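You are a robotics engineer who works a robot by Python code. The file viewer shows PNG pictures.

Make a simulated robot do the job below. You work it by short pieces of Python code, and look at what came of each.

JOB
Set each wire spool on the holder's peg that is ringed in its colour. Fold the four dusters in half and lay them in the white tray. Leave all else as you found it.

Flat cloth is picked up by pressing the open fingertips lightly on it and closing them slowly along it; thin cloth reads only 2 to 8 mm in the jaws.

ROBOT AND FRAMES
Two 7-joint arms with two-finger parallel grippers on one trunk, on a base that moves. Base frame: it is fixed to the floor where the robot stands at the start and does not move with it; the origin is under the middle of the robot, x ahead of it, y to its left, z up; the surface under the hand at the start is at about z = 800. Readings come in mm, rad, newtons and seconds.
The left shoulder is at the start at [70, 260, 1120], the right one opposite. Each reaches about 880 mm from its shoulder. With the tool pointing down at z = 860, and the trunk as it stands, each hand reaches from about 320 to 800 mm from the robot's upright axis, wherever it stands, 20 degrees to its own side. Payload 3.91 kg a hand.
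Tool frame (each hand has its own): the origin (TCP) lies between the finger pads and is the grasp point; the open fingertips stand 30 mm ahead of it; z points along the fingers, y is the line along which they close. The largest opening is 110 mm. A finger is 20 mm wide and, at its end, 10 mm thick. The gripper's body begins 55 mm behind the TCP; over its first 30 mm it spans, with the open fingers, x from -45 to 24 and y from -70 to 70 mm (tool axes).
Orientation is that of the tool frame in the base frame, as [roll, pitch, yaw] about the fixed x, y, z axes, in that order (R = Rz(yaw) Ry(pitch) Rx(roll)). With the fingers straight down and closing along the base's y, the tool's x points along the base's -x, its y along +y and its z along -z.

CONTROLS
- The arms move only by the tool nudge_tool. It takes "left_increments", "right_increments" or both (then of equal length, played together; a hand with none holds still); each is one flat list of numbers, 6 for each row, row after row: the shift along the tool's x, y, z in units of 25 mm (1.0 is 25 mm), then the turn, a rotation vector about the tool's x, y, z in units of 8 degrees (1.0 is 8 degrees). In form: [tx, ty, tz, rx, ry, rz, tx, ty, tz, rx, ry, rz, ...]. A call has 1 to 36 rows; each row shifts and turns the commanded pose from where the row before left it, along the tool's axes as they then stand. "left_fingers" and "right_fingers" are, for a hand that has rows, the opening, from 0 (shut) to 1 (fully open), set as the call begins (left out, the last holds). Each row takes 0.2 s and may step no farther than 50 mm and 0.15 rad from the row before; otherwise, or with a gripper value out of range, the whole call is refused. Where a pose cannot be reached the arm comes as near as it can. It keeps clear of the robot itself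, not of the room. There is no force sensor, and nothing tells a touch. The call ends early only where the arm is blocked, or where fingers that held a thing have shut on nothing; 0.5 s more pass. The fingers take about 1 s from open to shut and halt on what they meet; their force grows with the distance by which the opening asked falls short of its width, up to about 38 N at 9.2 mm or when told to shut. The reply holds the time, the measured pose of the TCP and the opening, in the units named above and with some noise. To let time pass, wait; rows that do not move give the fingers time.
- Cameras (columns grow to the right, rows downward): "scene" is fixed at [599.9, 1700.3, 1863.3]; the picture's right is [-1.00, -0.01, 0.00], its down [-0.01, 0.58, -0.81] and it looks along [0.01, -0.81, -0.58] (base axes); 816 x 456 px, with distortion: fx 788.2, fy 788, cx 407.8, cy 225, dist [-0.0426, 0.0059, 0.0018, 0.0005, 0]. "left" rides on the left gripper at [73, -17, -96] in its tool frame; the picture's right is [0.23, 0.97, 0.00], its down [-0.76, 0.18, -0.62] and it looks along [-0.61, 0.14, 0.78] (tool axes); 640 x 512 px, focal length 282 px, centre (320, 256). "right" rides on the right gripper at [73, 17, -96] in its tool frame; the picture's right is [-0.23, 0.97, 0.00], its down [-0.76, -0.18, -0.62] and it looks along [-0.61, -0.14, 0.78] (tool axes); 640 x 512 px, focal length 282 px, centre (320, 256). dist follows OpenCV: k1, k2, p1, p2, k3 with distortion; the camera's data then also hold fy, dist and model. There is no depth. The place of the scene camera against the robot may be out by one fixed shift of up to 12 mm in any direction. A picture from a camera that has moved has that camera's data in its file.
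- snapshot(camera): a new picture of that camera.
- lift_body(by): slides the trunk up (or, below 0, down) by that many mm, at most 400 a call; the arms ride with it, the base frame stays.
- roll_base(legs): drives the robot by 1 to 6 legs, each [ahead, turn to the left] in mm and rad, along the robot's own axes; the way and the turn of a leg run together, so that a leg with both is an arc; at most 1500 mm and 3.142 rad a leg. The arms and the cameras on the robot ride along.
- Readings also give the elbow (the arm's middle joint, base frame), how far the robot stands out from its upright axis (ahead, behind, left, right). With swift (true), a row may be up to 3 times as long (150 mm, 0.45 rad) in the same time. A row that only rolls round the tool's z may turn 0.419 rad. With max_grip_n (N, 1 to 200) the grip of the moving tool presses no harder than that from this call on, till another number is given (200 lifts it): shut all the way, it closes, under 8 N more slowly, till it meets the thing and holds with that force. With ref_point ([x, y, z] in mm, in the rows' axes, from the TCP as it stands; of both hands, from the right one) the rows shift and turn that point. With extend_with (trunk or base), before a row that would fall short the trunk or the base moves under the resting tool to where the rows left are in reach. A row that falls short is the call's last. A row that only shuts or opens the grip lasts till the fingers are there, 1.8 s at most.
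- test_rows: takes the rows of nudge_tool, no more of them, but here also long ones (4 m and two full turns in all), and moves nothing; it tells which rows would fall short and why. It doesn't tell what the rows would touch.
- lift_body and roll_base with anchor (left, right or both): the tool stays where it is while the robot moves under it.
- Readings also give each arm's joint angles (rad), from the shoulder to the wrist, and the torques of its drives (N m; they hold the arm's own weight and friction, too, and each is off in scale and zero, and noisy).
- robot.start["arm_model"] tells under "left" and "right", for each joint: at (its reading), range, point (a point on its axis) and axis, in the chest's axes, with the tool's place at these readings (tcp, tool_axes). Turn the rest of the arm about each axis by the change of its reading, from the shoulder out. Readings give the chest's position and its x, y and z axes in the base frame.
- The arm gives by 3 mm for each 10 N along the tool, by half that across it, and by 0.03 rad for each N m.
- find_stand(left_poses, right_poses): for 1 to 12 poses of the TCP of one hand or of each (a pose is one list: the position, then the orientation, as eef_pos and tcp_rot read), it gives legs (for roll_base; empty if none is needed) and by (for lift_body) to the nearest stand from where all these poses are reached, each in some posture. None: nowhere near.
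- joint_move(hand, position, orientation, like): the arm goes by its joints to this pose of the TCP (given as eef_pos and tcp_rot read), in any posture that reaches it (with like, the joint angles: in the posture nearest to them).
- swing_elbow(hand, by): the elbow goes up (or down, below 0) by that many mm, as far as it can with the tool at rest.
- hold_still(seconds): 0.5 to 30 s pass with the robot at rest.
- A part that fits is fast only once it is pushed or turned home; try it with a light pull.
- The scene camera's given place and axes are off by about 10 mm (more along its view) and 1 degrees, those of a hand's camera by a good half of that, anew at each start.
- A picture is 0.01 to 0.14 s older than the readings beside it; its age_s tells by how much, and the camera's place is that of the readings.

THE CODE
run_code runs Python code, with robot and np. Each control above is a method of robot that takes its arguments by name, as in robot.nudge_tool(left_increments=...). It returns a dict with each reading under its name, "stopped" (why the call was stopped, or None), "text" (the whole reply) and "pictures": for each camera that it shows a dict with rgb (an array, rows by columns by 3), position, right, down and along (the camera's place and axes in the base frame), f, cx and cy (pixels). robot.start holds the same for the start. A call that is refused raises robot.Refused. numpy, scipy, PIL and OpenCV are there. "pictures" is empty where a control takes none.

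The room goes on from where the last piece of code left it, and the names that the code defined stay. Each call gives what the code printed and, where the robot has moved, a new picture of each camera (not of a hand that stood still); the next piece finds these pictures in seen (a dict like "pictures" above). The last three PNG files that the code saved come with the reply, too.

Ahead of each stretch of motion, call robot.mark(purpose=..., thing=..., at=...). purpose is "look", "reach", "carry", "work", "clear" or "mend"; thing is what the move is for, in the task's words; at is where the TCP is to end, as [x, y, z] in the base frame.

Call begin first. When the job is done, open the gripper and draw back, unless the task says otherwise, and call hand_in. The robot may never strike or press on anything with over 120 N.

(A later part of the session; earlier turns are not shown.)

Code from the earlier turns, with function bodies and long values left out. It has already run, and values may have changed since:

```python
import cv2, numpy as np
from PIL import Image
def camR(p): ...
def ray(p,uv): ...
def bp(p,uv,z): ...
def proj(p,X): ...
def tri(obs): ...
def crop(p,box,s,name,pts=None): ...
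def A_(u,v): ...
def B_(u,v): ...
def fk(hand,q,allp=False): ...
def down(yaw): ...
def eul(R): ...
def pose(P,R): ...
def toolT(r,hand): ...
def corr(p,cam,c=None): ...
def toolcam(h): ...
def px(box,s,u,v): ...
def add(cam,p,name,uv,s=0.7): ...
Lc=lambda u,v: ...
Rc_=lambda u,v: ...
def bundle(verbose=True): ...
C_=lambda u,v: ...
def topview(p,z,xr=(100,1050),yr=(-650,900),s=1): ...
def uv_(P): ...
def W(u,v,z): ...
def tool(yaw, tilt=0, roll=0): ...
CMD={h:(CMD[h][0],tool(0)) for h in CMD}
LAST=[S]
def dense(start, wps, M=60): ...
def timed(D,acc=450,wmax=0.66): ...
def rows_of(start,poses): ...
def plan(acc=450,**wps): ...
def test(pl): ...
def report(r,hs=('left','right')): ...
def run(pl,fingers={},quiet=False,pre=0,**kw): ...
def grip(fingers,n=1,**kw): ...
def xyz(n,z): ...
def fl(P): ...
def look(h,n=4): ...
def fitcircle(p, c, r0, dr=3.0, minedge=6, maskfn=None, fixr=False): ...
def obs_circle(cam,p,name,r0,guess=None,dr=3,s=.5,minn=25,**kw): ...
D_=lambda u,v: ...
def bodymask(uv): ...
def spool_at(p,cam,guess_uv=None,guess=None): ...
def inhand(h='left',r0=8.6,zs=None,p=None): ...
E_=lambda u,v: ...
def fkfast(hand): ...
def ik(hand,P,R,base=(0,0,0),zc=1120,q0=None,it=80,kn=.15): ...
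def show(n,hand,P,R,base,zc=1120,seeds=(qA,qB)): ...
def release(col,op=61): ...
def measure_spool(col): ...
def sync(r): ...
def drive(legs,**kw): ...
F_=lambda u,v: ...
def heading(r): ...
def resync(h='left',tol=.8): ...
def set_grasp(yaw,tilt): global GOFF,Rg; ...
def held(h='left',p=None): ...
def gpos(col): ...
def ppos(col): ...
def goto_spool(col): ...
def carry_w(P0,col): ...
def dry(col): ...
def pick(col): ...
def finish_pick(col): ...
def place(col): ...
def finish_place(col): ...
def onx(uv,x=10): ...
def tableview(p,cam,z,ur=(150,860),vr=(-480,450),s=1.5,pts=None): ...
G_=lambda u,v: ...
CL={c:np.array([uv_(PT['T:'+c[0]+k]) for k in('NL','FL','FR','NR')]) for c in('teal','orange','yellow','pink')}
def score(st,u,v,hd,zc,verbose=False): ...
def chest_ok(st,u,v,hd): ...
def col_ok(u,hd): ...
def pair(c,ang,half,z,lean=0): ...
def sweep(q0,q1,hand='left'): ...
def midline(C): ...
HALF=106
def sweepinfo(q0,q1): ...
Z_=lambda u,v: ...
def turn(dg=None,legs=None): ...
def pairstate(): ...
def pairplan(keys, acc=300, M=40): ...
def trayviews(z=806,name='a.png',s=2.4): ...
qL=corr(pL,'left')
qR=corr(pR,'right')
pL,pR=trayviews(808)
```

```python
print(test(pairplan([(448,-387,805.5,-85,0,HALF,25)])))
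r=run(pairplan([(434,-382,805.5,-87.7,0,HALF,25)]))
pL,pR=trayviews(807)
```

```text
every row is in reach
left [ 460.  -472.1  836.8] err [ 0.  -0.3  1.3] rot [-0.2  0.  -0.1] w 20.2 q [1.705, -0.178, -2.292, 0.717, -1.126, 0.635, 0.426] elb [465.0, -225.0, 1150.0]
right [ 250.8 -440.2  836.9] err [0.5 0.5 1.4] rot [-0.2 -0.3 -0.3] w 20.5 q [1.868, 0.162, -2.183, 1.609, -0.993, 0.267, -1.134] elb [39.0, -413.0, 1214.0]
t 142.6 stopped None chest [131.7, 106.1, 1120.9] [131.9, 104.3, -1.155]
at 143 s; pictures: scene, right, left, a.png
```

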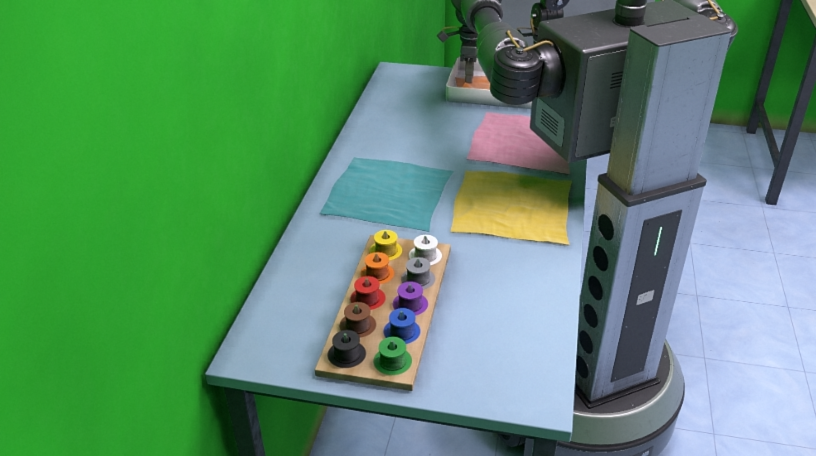

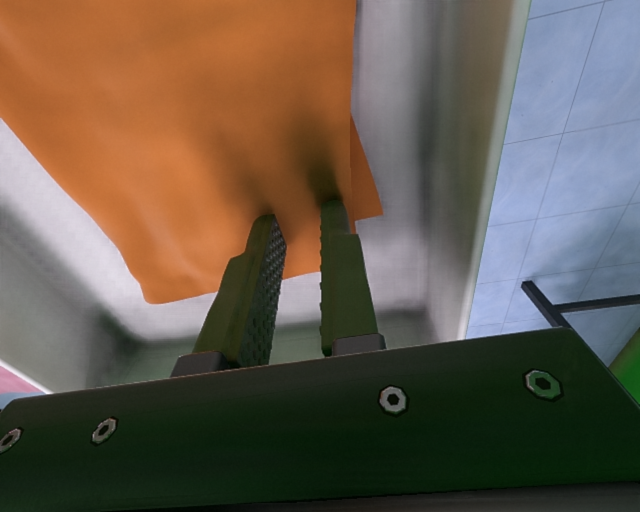

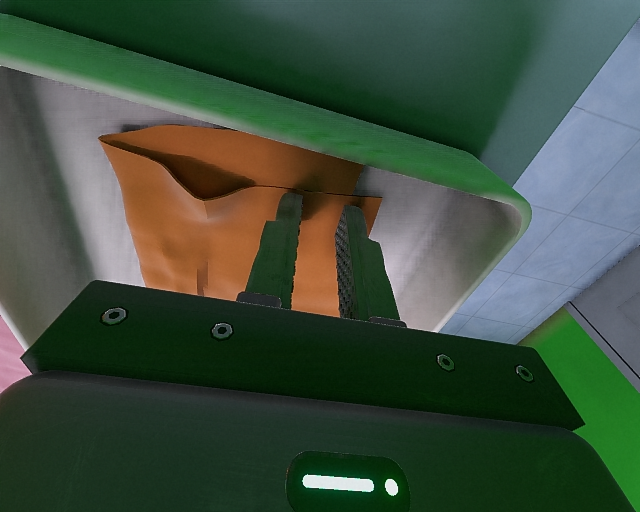

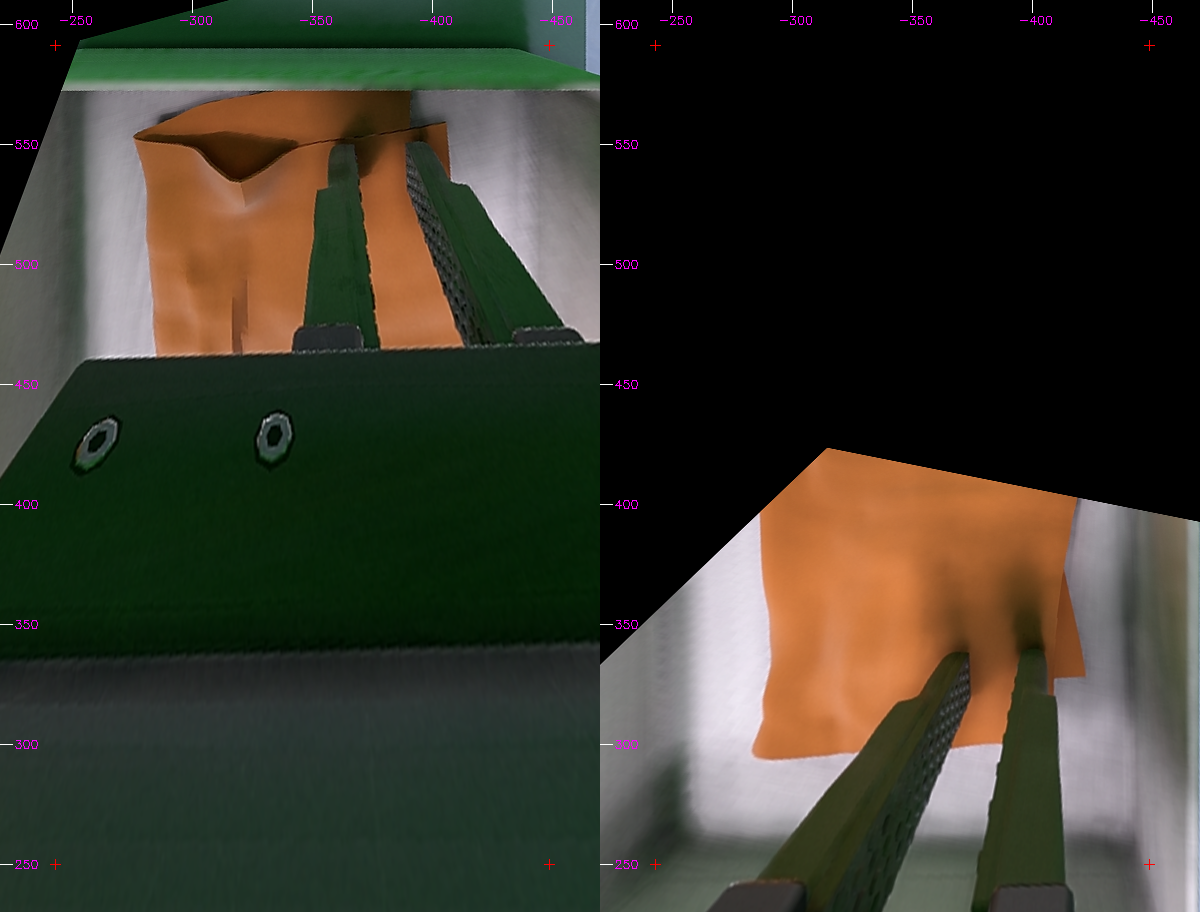

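```python
robot.mark(purpose='mend',thing='orange duster',at=fl(pair((411,-372),-89,HALF,805.5,0)['left'][0]))
r=run(pairplan([(411,-372,805.5,-89,0,HALF,40)]))
pL=look('left',2);pR=look('right',2)
Image.fromarray(np.hstack([tableview(pL,'left',806,(460,600),(-450,-310),5),tableview(pR,'right',806,(250,390),(-450,-310),5)])).save('a.png')
```

```text
left [ 439.3 -460.5  836.7] err [ 0.4 -0.4  1.2] rot [-0.4 -0.2  0.2] w 20.2 q [1.726, -0.141, -2.197, 0.862, -1.143, 0.522, 0.487] elb [477.0, -222.0, 1160.0]
right [ 231.8 -424.1  836.8] err [1.9 0.1 1.3] rot [-0.4 -0.2  0.1] w 20.5 q [1.878, 0.208, -2.169, 1.726, -1.002, 0.211, -1.065] elb [22.0, -418.0, 1218.0]
t 143.9 stopped None chest [131.8, 106.0, 1120.8] [131.9, 104.3, -1.155]
at 144 s; pictures: scene, right, left, a.png
```

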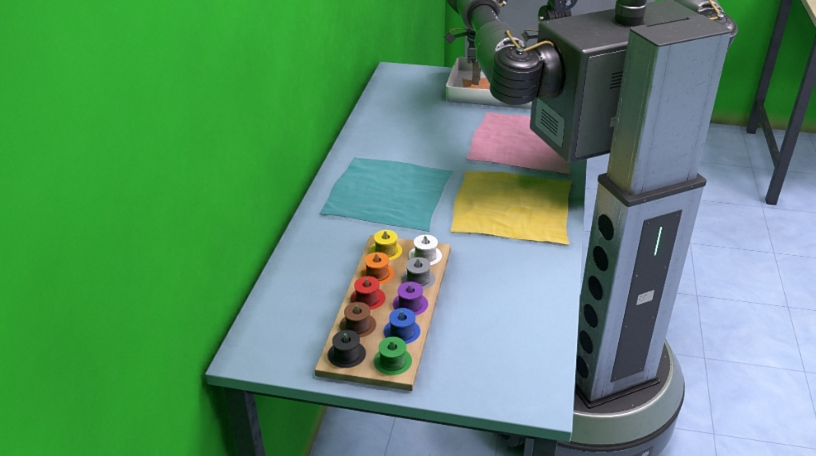

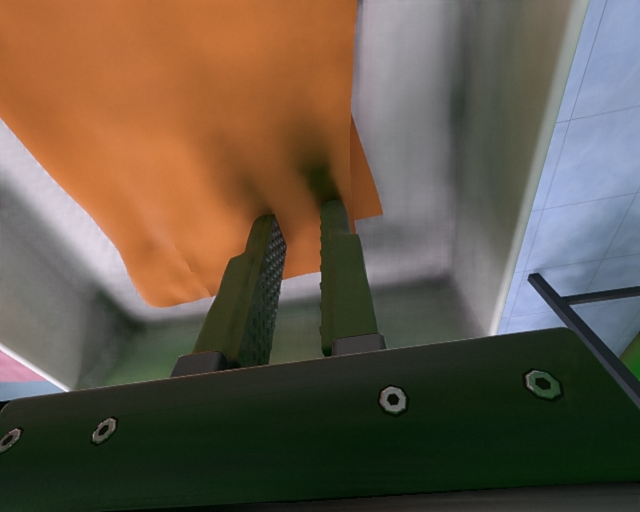

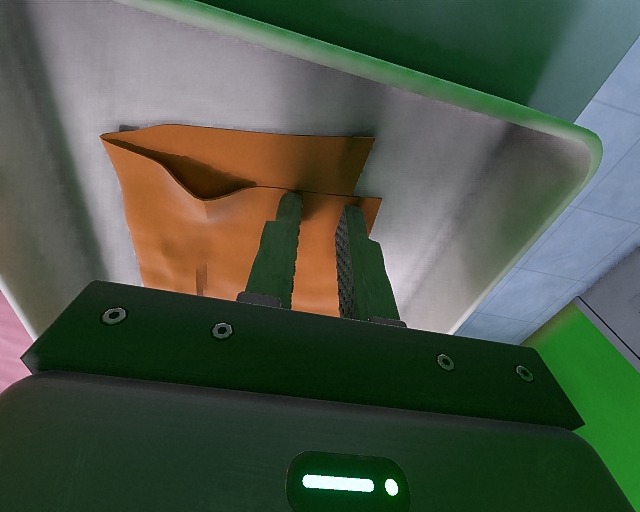

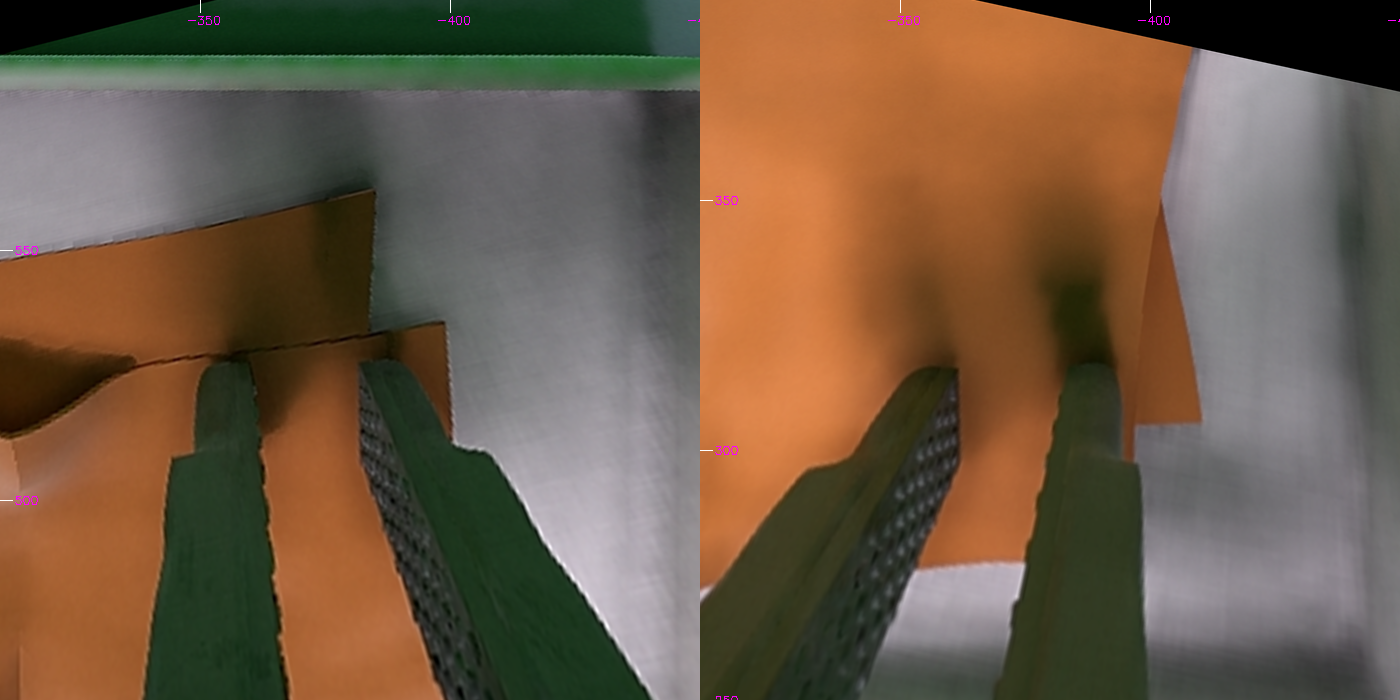

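```python
def tip(u,v,z,ang=-90,lean=0):
    return pair((u,v),ang,0,z,lean)['left']
robot.mark(purpose='mend',thing='orange duster',at=fl(tip(551,-401,805.2,-90,10)[0]))
run(plan(left=[(CMD['left'][0]+[0,0,16],None,12,80),(*tip(524,-402,822,-90,10),0,80)],right=[(CMD['right'][0]+[0,0,16],None,12,80),(*tip(313,-414,822,-90,10),0,80)]),quiet=True)
resync('left');resync('right')
r=run(plan(left=[(*tip(524,-402,805,-90,10),0,30)],right=[(*tip(313,-414,804.7,-90,10),0,30)]),{'left':0,'right':0})
def ends(z=806):
    pL=look('left',2);pR=look('right',2)
    Image.fromarray(np.hstack([tableview(pL,'left',z,(460,600),(-450,-270),4),tableview(pR,'right',z,(250,390),(-450,-270),4)])).save('a.png')
ends()
```

```text
left [ 441.4 -487.8  836.8] err [ 0.6 -0.2  2.3] rot [-0.2 -0.2 -0.1] w 0.0 q [1.712, -0.061, -2.114, 0.949, -1.021, 0.344, 0.51] elb [505.0, -215.0, 1159.0]
right [ 231.7 -460.1  836.8] err [ 0.4 -0.1  2.6] rot [-0.4 -0.   0. ] w 0.0 q [1.887, 0.161, -2.213, 1.681, -1.044, 0.093, -1.054] elb [39.0, -412.0, 1221.0]
t 146.3 stopped None chest [131.6, 106.5, 1121.1] [131.9, 104.3, -1.155]
at 146 s; pictures: scene, right, left, a.png
```

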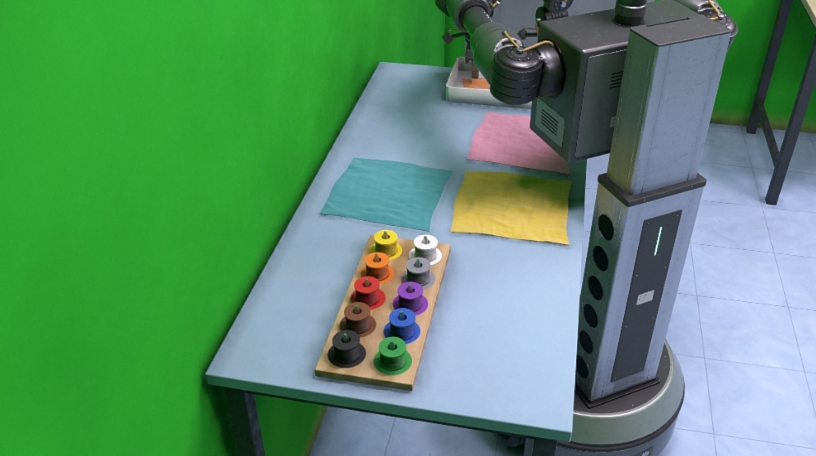

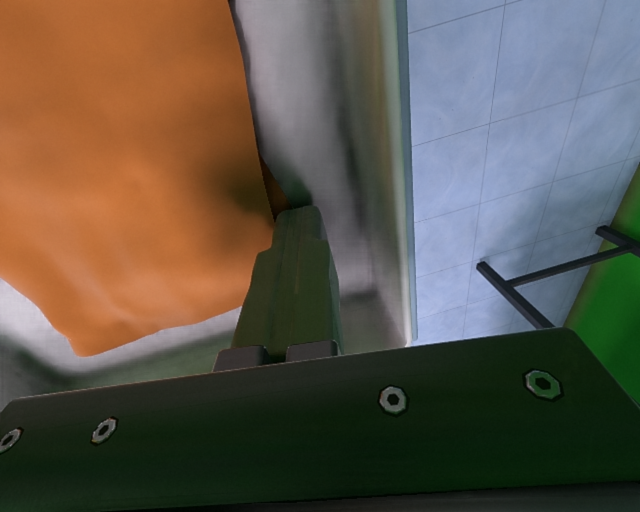

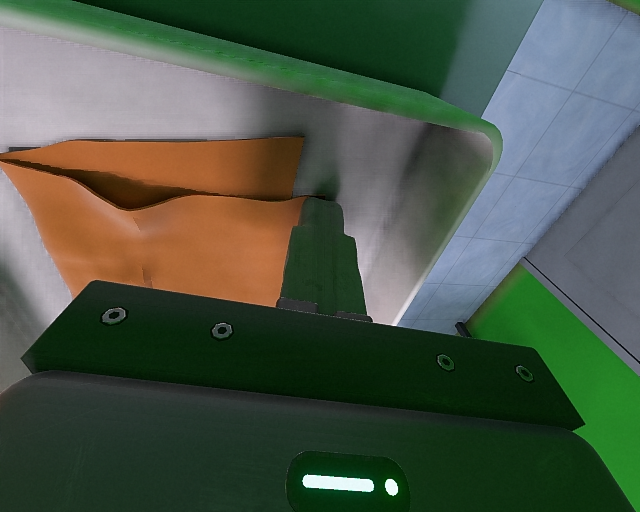

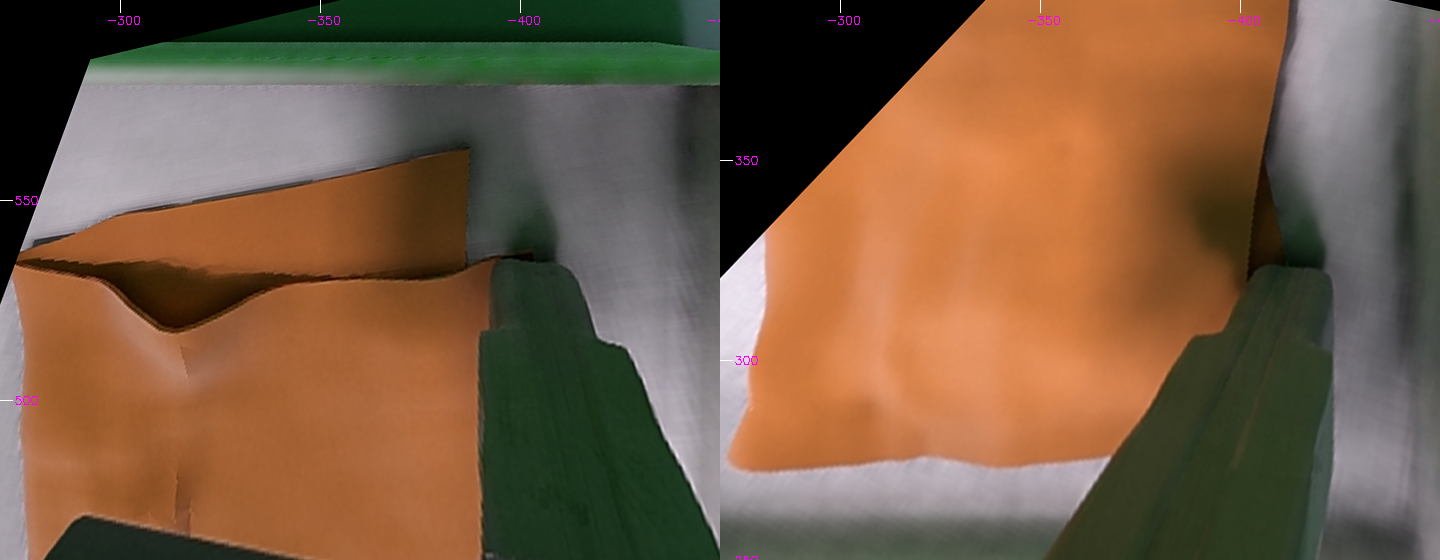

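```python
r=run(plan(left=[(*tip(540,-401,806,-90,10),0,20)]))
ends()
```

```text
left [ 456.1 -489.6  836.8] err [-0.6 -0.   1.3] rot [-0.1 -0.1 -0.1] w 0.0 q [1.71, -0.047, -2.126, 0.923, -1.016, 0.365, 0.478] elb [510.0, -213.0, 1157.0]
t 147.7 stopped None chest [131.6, 106.4, 1120.8] [131.9, 104.3, -1.155]
at 148 s; pictures: scene, left, a.png
```

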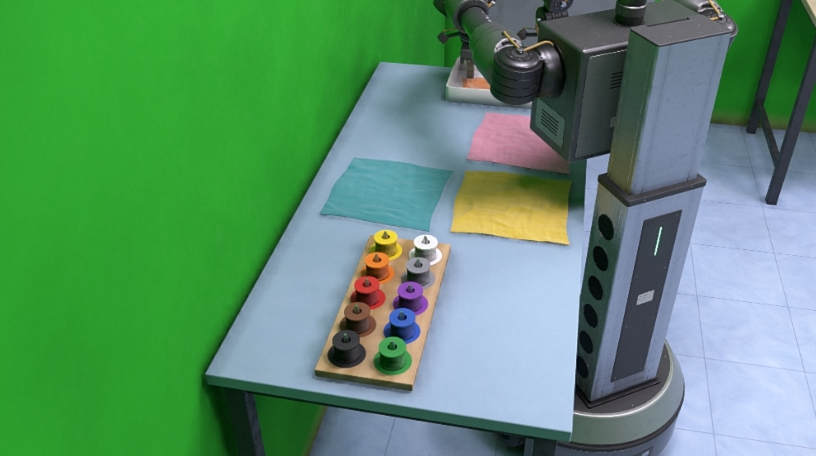

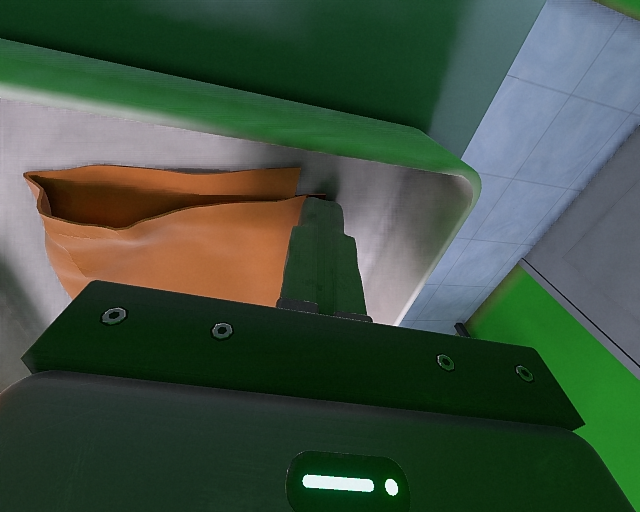

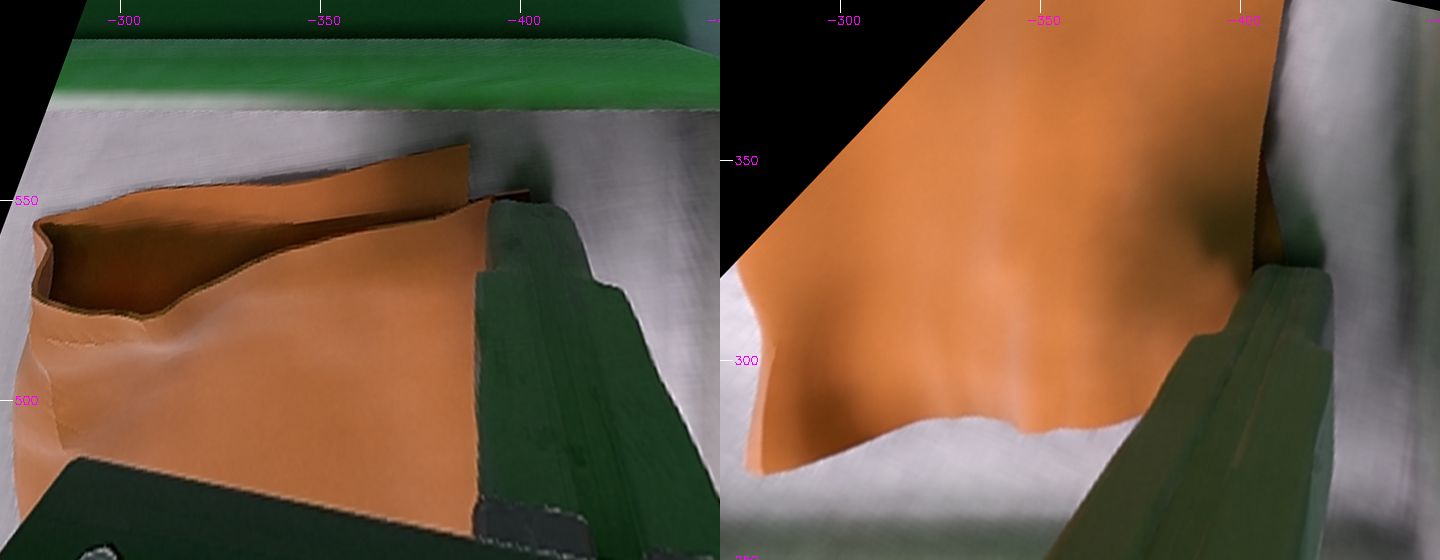

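```python
run(plan(left=[(*tip(544,-398,806,-90,10),0,20)]),quiet=True)
robot.mark(purpose='clear',thing='orange duster',at=fl(pair((425,-345),-90,HALF,925,0)['left'][0]))
pp=pair((425,-345),-90,HALF,925,0)
r=run(plan(**{h:[(CMD[h][0]+[0,0,45],None,30,110),(*pp[h],0,160)] for h in pp}))
pL,pR=trayviews(807)
```

```text
left [ 457.8 -438.1  953.9] err [ 0.5 -0.1 -1.1] rot [-0.2 -0.1 -0.1] w 0.0 q [1.944, -0.04, -2.096, 1.03, -1.297, 0.588, 0.443] elb [505.0, -195.0, 1243.0]
right [ 249.8 -398.4  954.6] err [ 0.7  0.  -0.4] rot [-0.1 -0.2  0. ] w 0.0 q [2.093, 0.195, -2.037, 1.782, -1.114, 0.426, -0.97] elb [16.0, -388.0, 1295.0]
t 150.4 stopped None chest [132.3, 105.4, 1119.7] [131.9, 104.3, -1.155]
at 150 s; pictures: scene, right, left, a.png
```

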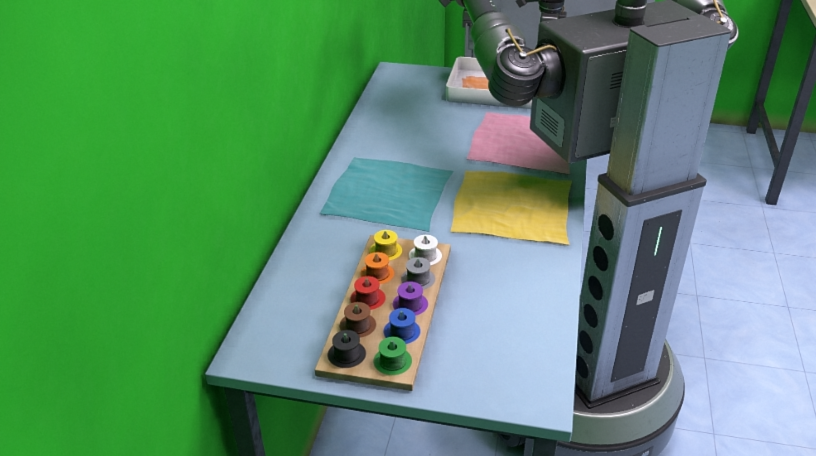

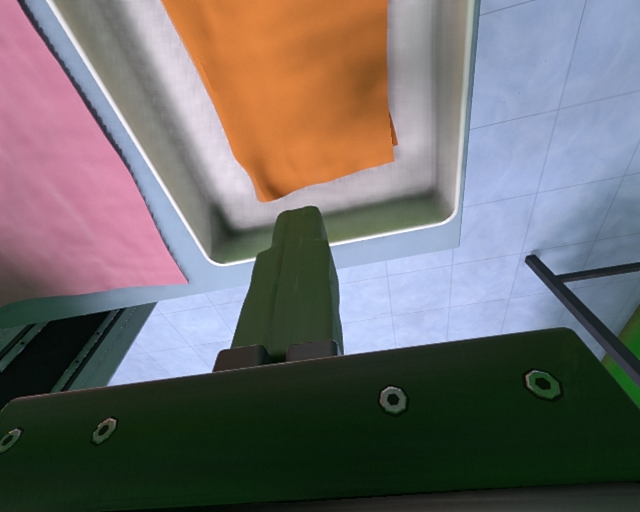

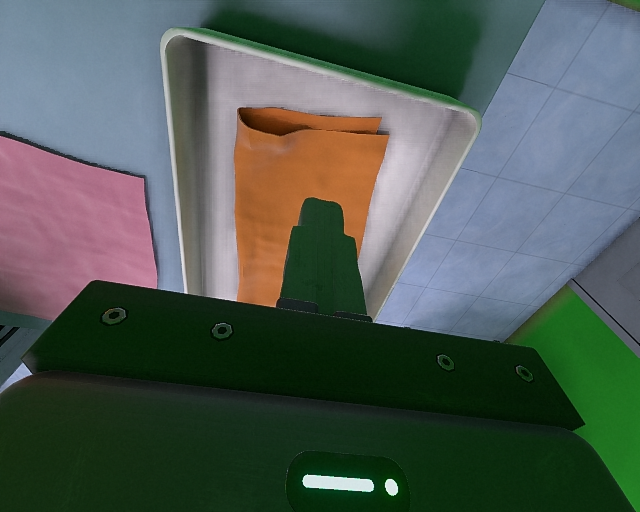

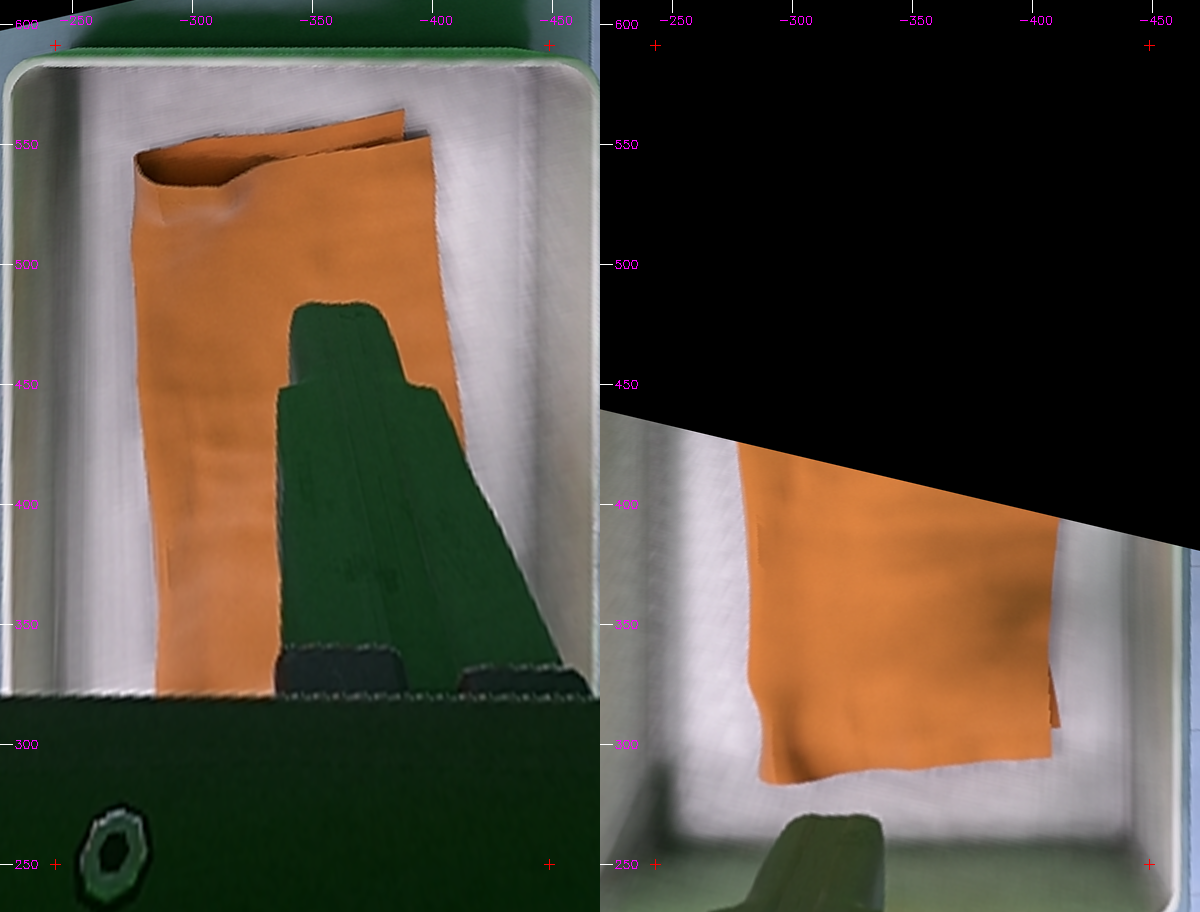

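```python
def pinchline(col,dv=-6,dn=-11):
    c,ang,Ln=midline(CL[col]); a=np.radians(ang)
    return c+dn*np.array([np.cos(a),np.sin(a)])+dv*np.array([-np.sin(a),np.cos(a)]),ang
c,ang=pinchline('teal');print(c,ang)
robot.mark(purpose='reach',thing='teal duster',at=fl(pair(c,ang,HALF,800.3)['left'][0]))
r=turn(64)
print(pairstate())
pl=pairplan([(c[0],c[1],875,ang,0,HALF,150),(c[0],c[1],830,ang,0,HALF,100)]);t=test(pl);print(t);assert 'every' in t
r=run(pl,{'left':62,'right':62})
def clothviews(col,name='a.png'):
    pL=look('left',2);pR=look('right',2);m=CL[col].mean(0);ur=(m[0]-165,m[0]+165);vr=(m[1]-165,m[1]+165)
    a=tableview(pL,'left',801,ur,(m[1],vr[1]),3,CL[col]);b=tableview(pR,'right',801,ur,(vr[0],m[1]),3,CL[col])
    Image.fromarray(np.hstack([a,b])).save(name);return pL,pR
pL,pR=clothviews('teal')
```

```text
[632.1 243.4] -2.923876390383198
left [764.3 150.4 954. ] err [ 0.3  0.3 -1. ] rot [ 0.1 -0.2  0.2] w 0.0 q [1.943, -0.04, -2.096, 1.026, -1.299, 0.59, 0.445] elb [569.0, 302.0, 1242.0]
right [635.1 -17.3 954.1] err [ 0.4  0.5 -0.9] rot [ 0.2 -0.2  0. ] w 0.0 q [2.091, 0.195, -2.037, 1.778, -1.114, 0.424, -0.972] elb [520.0, -220.0, 1295.0]
t 153.7 stopped None chest [132.1, 105.0, 1119.7] [131.1, 105.9, -0.047]
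base [109.  128.5] heading(table) 7.9
(array([674.8, 195.4]), np.float64(-26.849112225222104), np.float64(105.9244306862252), np.float64(925.0))
every row is in reach
left [692.3 225.  858.8] err [ 0.9  0.8 -1.2] rot [ 0.2 -0.3  0. ] w 62.6 q [1.834, 0.278, -2.028, 1.607, -1.182, 0.234, 1.131] elb [580.0, 420.0, 1203.0]
right [642.2  18.9 858.9] err [ 0.9  0.7 -1.1] rot [ 0.1 -0.2 -0. ] w 62.3 q [1.922, 0.068, -2.133, 1.688, -0.998, 0.284, -1.349] elb [550.0, -175.0, 1235.0]
t 155.9 stopped None chest [132.1, 105.6, 1119.7] [131.1, 105.9, -0.048]
at 156 s; pictures: scene, right, left, a.png
```

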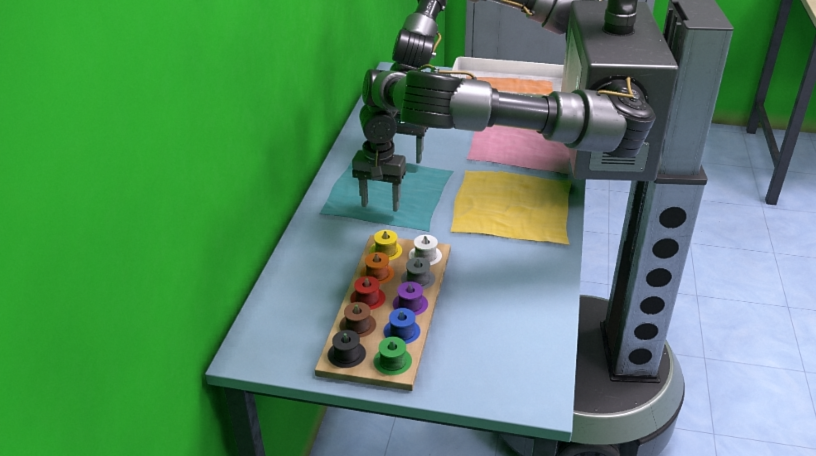

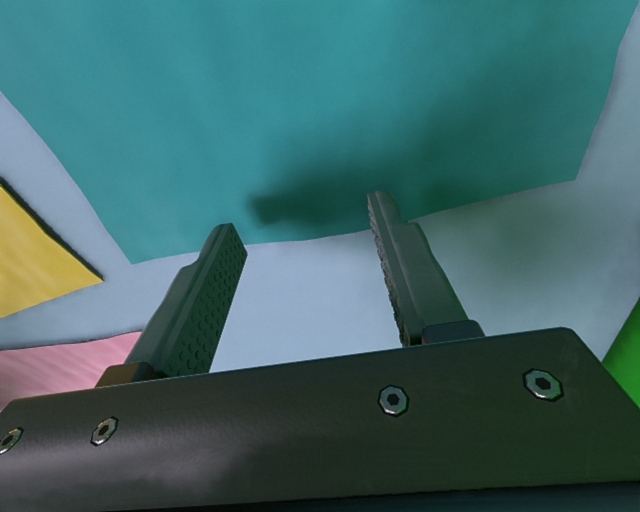

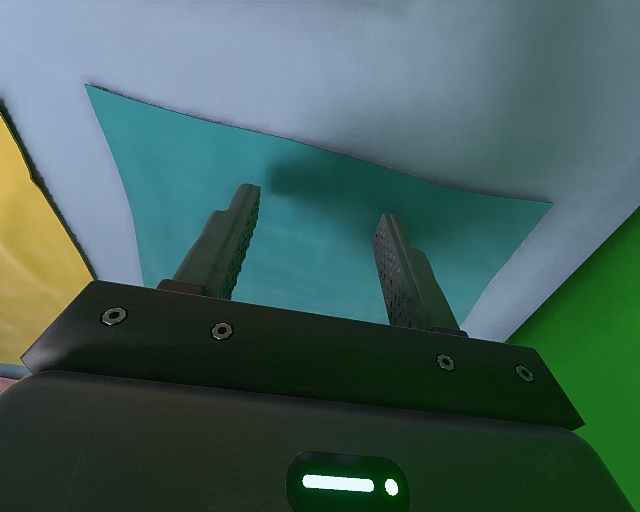

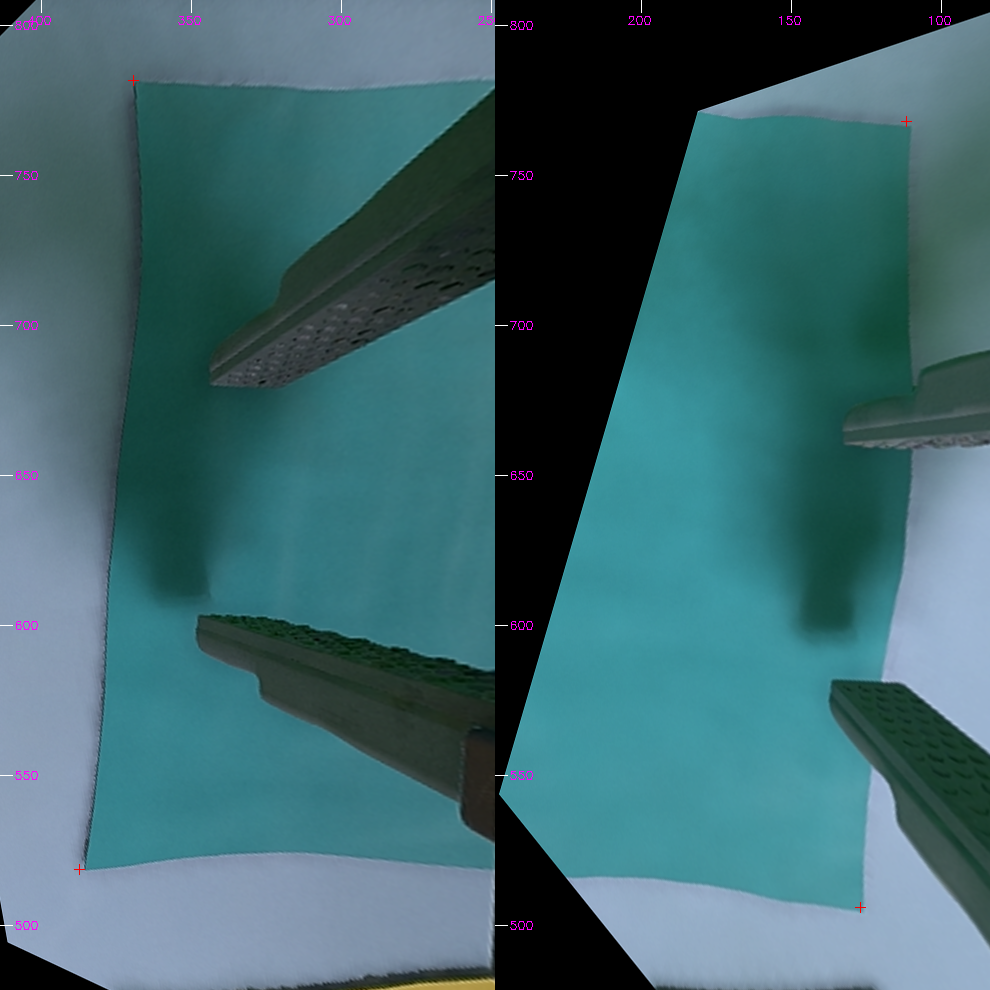

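```python
def fullsync():
    for h in CMD: CMD[h]=(CMD[h][0]+.8*(toolT(LAST[0],h)[0]-CMD[h][0]),CMD[h][1])
def pinch(col,c,ang,z=800.1):
    fullsync(); pr=pair(c,ang,HALF,z)
    r=run(plan(**{h:[(pr[h][0]+[0,0,10],pr[h][1],4,70),(*pr[h],0,35)] for h in pr}))
    give=[r[h+'_eef_pos'][2]-pr[h][0][2] for h in pr]; print('give',np.round(give,1))
    if min(give)<.6 or max(give)>4: raise RuntimeError('odd touch')
    robot.mark(purpose='work',thing=col+' duster',at=fl(pr['left'][0]))
    r=grip({'left':0,'right':0},max_grip_n=7.5)
    return clothviews(col)
pL,pR=pinch('teal',c,ang)
```

```text
left [691.4 223.6 831.6] err [-0.  -0.6  1.5] rot [ 0.3 -0.2  0. ] w 61.9 q [1.792, 0.262, -2.061, 1.592, -1.138, 0.202, 1.131] elb [584.0, 415.0, 1187.0]
right [641.5  18.8 831.8] err [0.2 0.6 1.7] rot [ 0.1 -0.1 -0. ] w 62.3 q [1.869, 0.059, -2.154, 1.669, -0.981, 0.243, -1.358] elb [556.0, -172.0, 1214.0]
t 157.4 stopped None chest [131.5, 105.6, 1119.0] [131.1, 105.9, -0.048]
give [1.5 1.7]
left [690.5 223.3 831.5] err [-0.9 -0.9  1.4] rot [ 0.2 -0.4  0. ] w 2.5 q [1.791, 0.265, -2.058, 1.597, -1.14, 0.195, 1.136] elb [584.0, 416.0, 1186.0]
right [641.3  18.9 831.9] err [-0.   0.7  1.8] rot [ 0.1 -0.2 -0.2] w 2.9 q [1.869, 0.059, -2.152, 1.67, -0.983, 0.239, -1.354] elb [556.0, -173.0, 1214.0]
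t 162.5 stopped None chest [131.4, 105.6, 1118.9] [131.1, 105.9, -0.048]
at 163 s; pictures: scene, right, left, a.png
```

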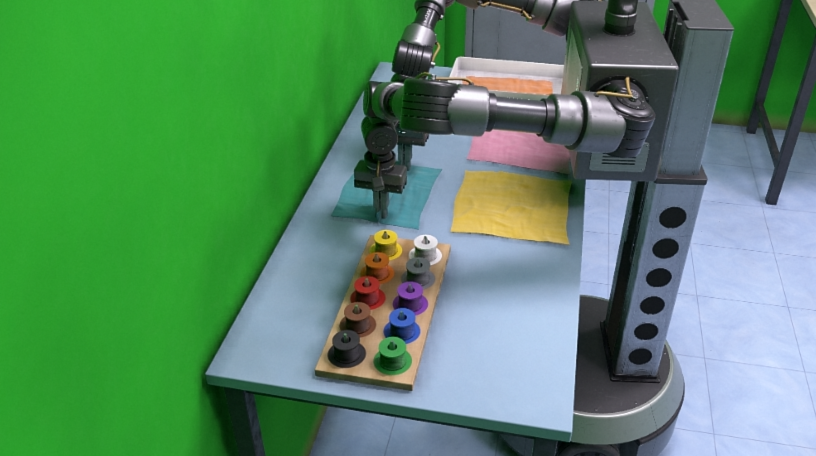

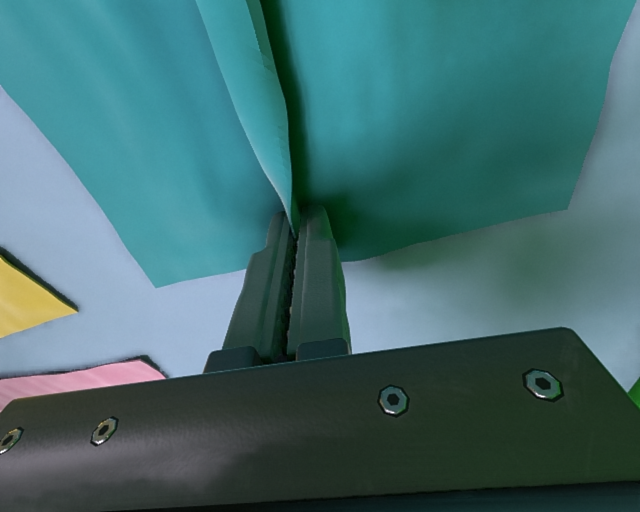

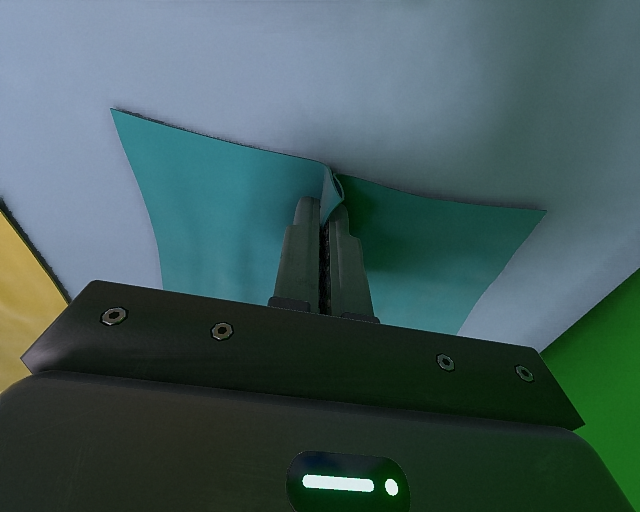

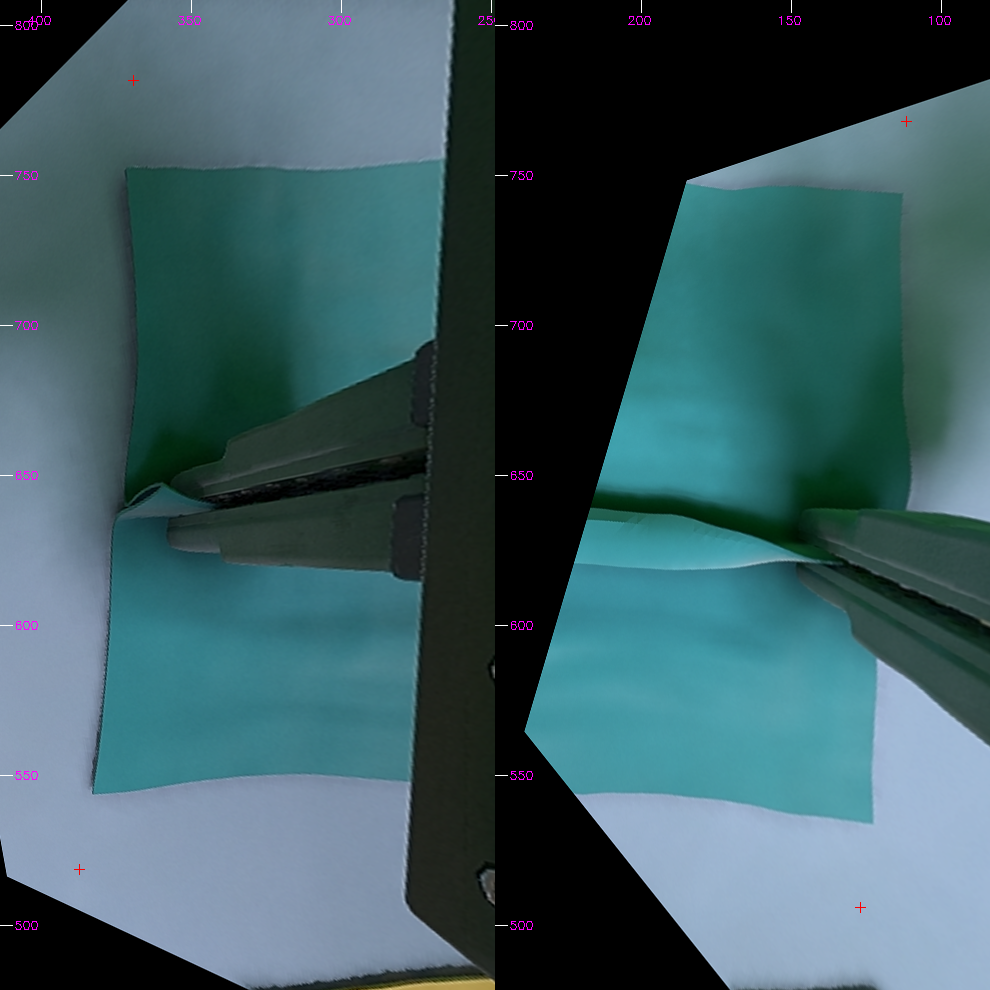

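```python
def lift(col,c,ang,z=985):
    up=pair(c,ang,HALF,z)
    robot.mark(purpose='work',thing=col+' duster',at=fl(up['left'][0]))
    r=run(plan(acc=250,**{h:[(CMD[h][0]+[0,0,25],up[h][1],0,60),(*up[h],0,140)] for h in up}),max_grip_n=20,pre=1)
    if min(r['left_gripper_width'],r['right_gripper_width'])<1: raise RuntimeError('cloth lost')
lift('teal',c,ang)
ps=look('scene',2);crop(ps,(300,60,480,240),6,'a.png')
robot.mark(purpose='carry',thing='teal duster',at=fl(pair((418,-300),-90,HALF,825,25)['left'][0]))
r=turn(-63);print(pairstate())
```

```text
left [ 690.7  223.6 1014.4] err [-0.7 -0.6 -0.6] rot [ 0.1 -0.2 -0. ] w 2.5 q [2.182, 0.243, -2.089, 1.6, -1.203, 0.576, 1.122] elb [532.0, 411.0, 1323.0]
right [ 641.    18.3 1015.2] err [-0.3  0.1  0.2] rot [ 0.1 -0.2 -0.2] w 2.9 q [2.21, 0.099, -2.03, 1.667, -1.119, 0.592, -1.391] elb [501.0, -183.0, 1335.0]
t 165.4 stopped None chest [132.3, 105.7, 1120.5] [131.1, 105.9, -0.048]
left [ 508.9 -323.1 1014.9] err [-0.4  0.3 -0.1] rot [-0.2 -0.2  0.1] w 2.5 q [2.182, 0.243, -2.086, 1.6, -1.204, 0.574, 1.122] elb [595.0, -93.0, 1323.0]
right [ 305.3 -380.5 1015. ] err [-0.2  0.3  0. ] rot [-0.1 -0.3 -0.2] w 2.9 q [2.21, 0.099, -2.03, 1.669, -1.119, 0.59, -1.391] elb [62.0, -358.0, 1335.0]
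t 169.0 stopped None chest [131.8, 105.2, 1120.4] [131.5, 108.7, -1.104]
base [108.9 131.3] heading(table) -52.7
(array([ 465.9, -269.9]), np.float64(-63.5024051055281), np.float64(105.88414208045909), np.float64(985.0))
at 169 s; pictures: scene, right, left, a.png
```

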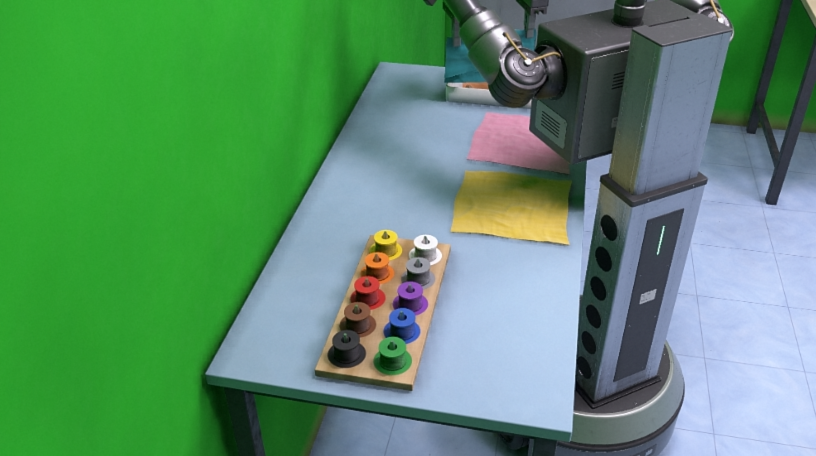

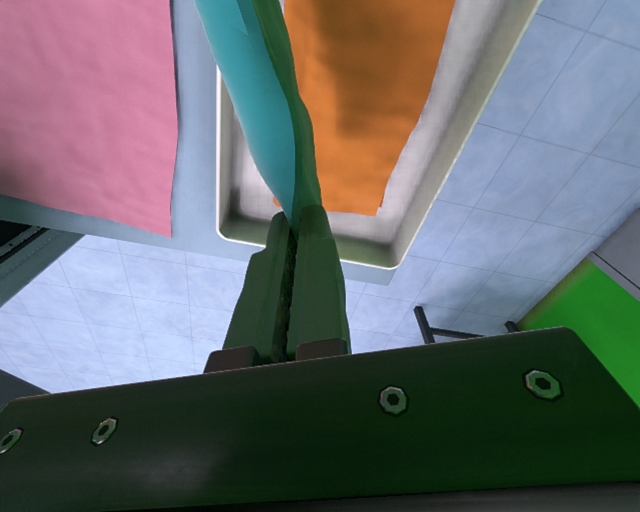

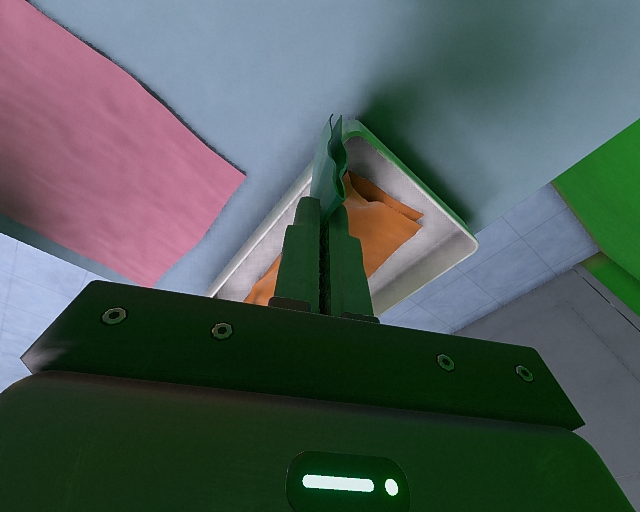

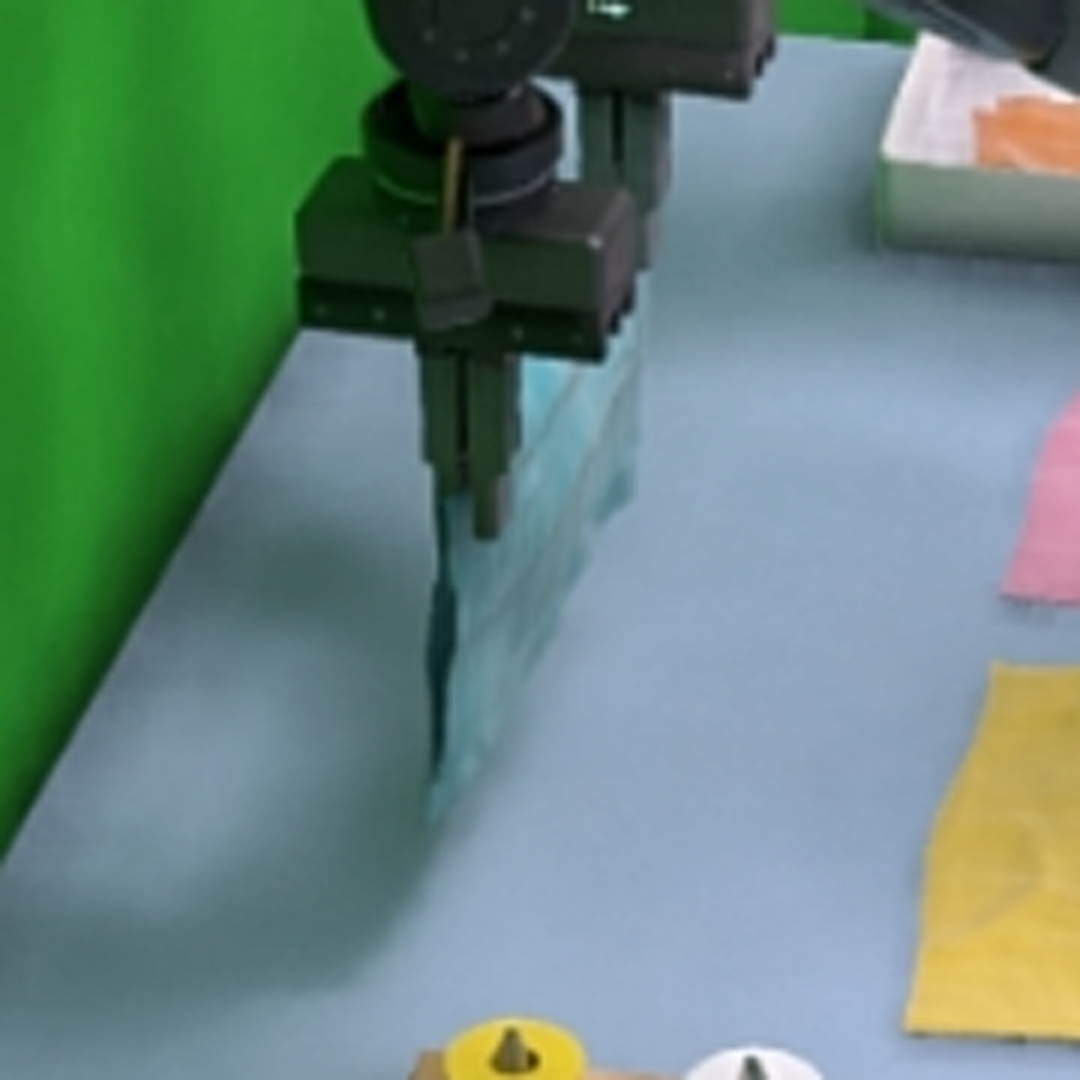

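```python
def laykeys(u,ve,dz,zend,lean=25):
    # ve: where the fingertips end; dz: rise of the surface under the free edge
    return [(u,ve-102,974+dz/2,-90,6,HALF,140),(u,ve-108,936+dz,-90,9,HALF,90),(u,ve-101,915+dz,-90,12,HALF,65),(u,ve-74,889+dz,-90,17,HALF,70),(u,ve-34,852+dz*.5+(zend-825)*.5,-90,lean-3,HALF,70),(u,ve,zend,-90,lean,HALF,50)]
pl=pairplan(laykeys(418,-302,0,826));t=test(pl);print(len(pl['left']),t);assert 'every' in t
r=run(pl)
pL,pR=trayviews(811)
```

```text
23 every row is in reach
left [ 461.  -381.9  853.5] err [0.2 0.1 0.3] rot [-0.1 -0.4  0.3] w 2.5 q [1.868, 0.271, -2.159, 1.775, -0.731, -0.147, 0.827] elb [625.0, -129.0, 1212.0]
right [ 253.9 -341.9  852.8] err [ 1.3  0.5 -0.4] rot [-0.1 -0.2  0. ] w 2.5 q [1.951, -0.106, -2.136, 2.07, -1.272, -0.105, -0.393] elb [148.0, -359.0, 1243.0]
t 174.5 stopped None chest [132.2, 105.5, 1119.8] [131.5, 108.7, -1.104]
at 175 s; pictures: scene, right, left, a.png
```

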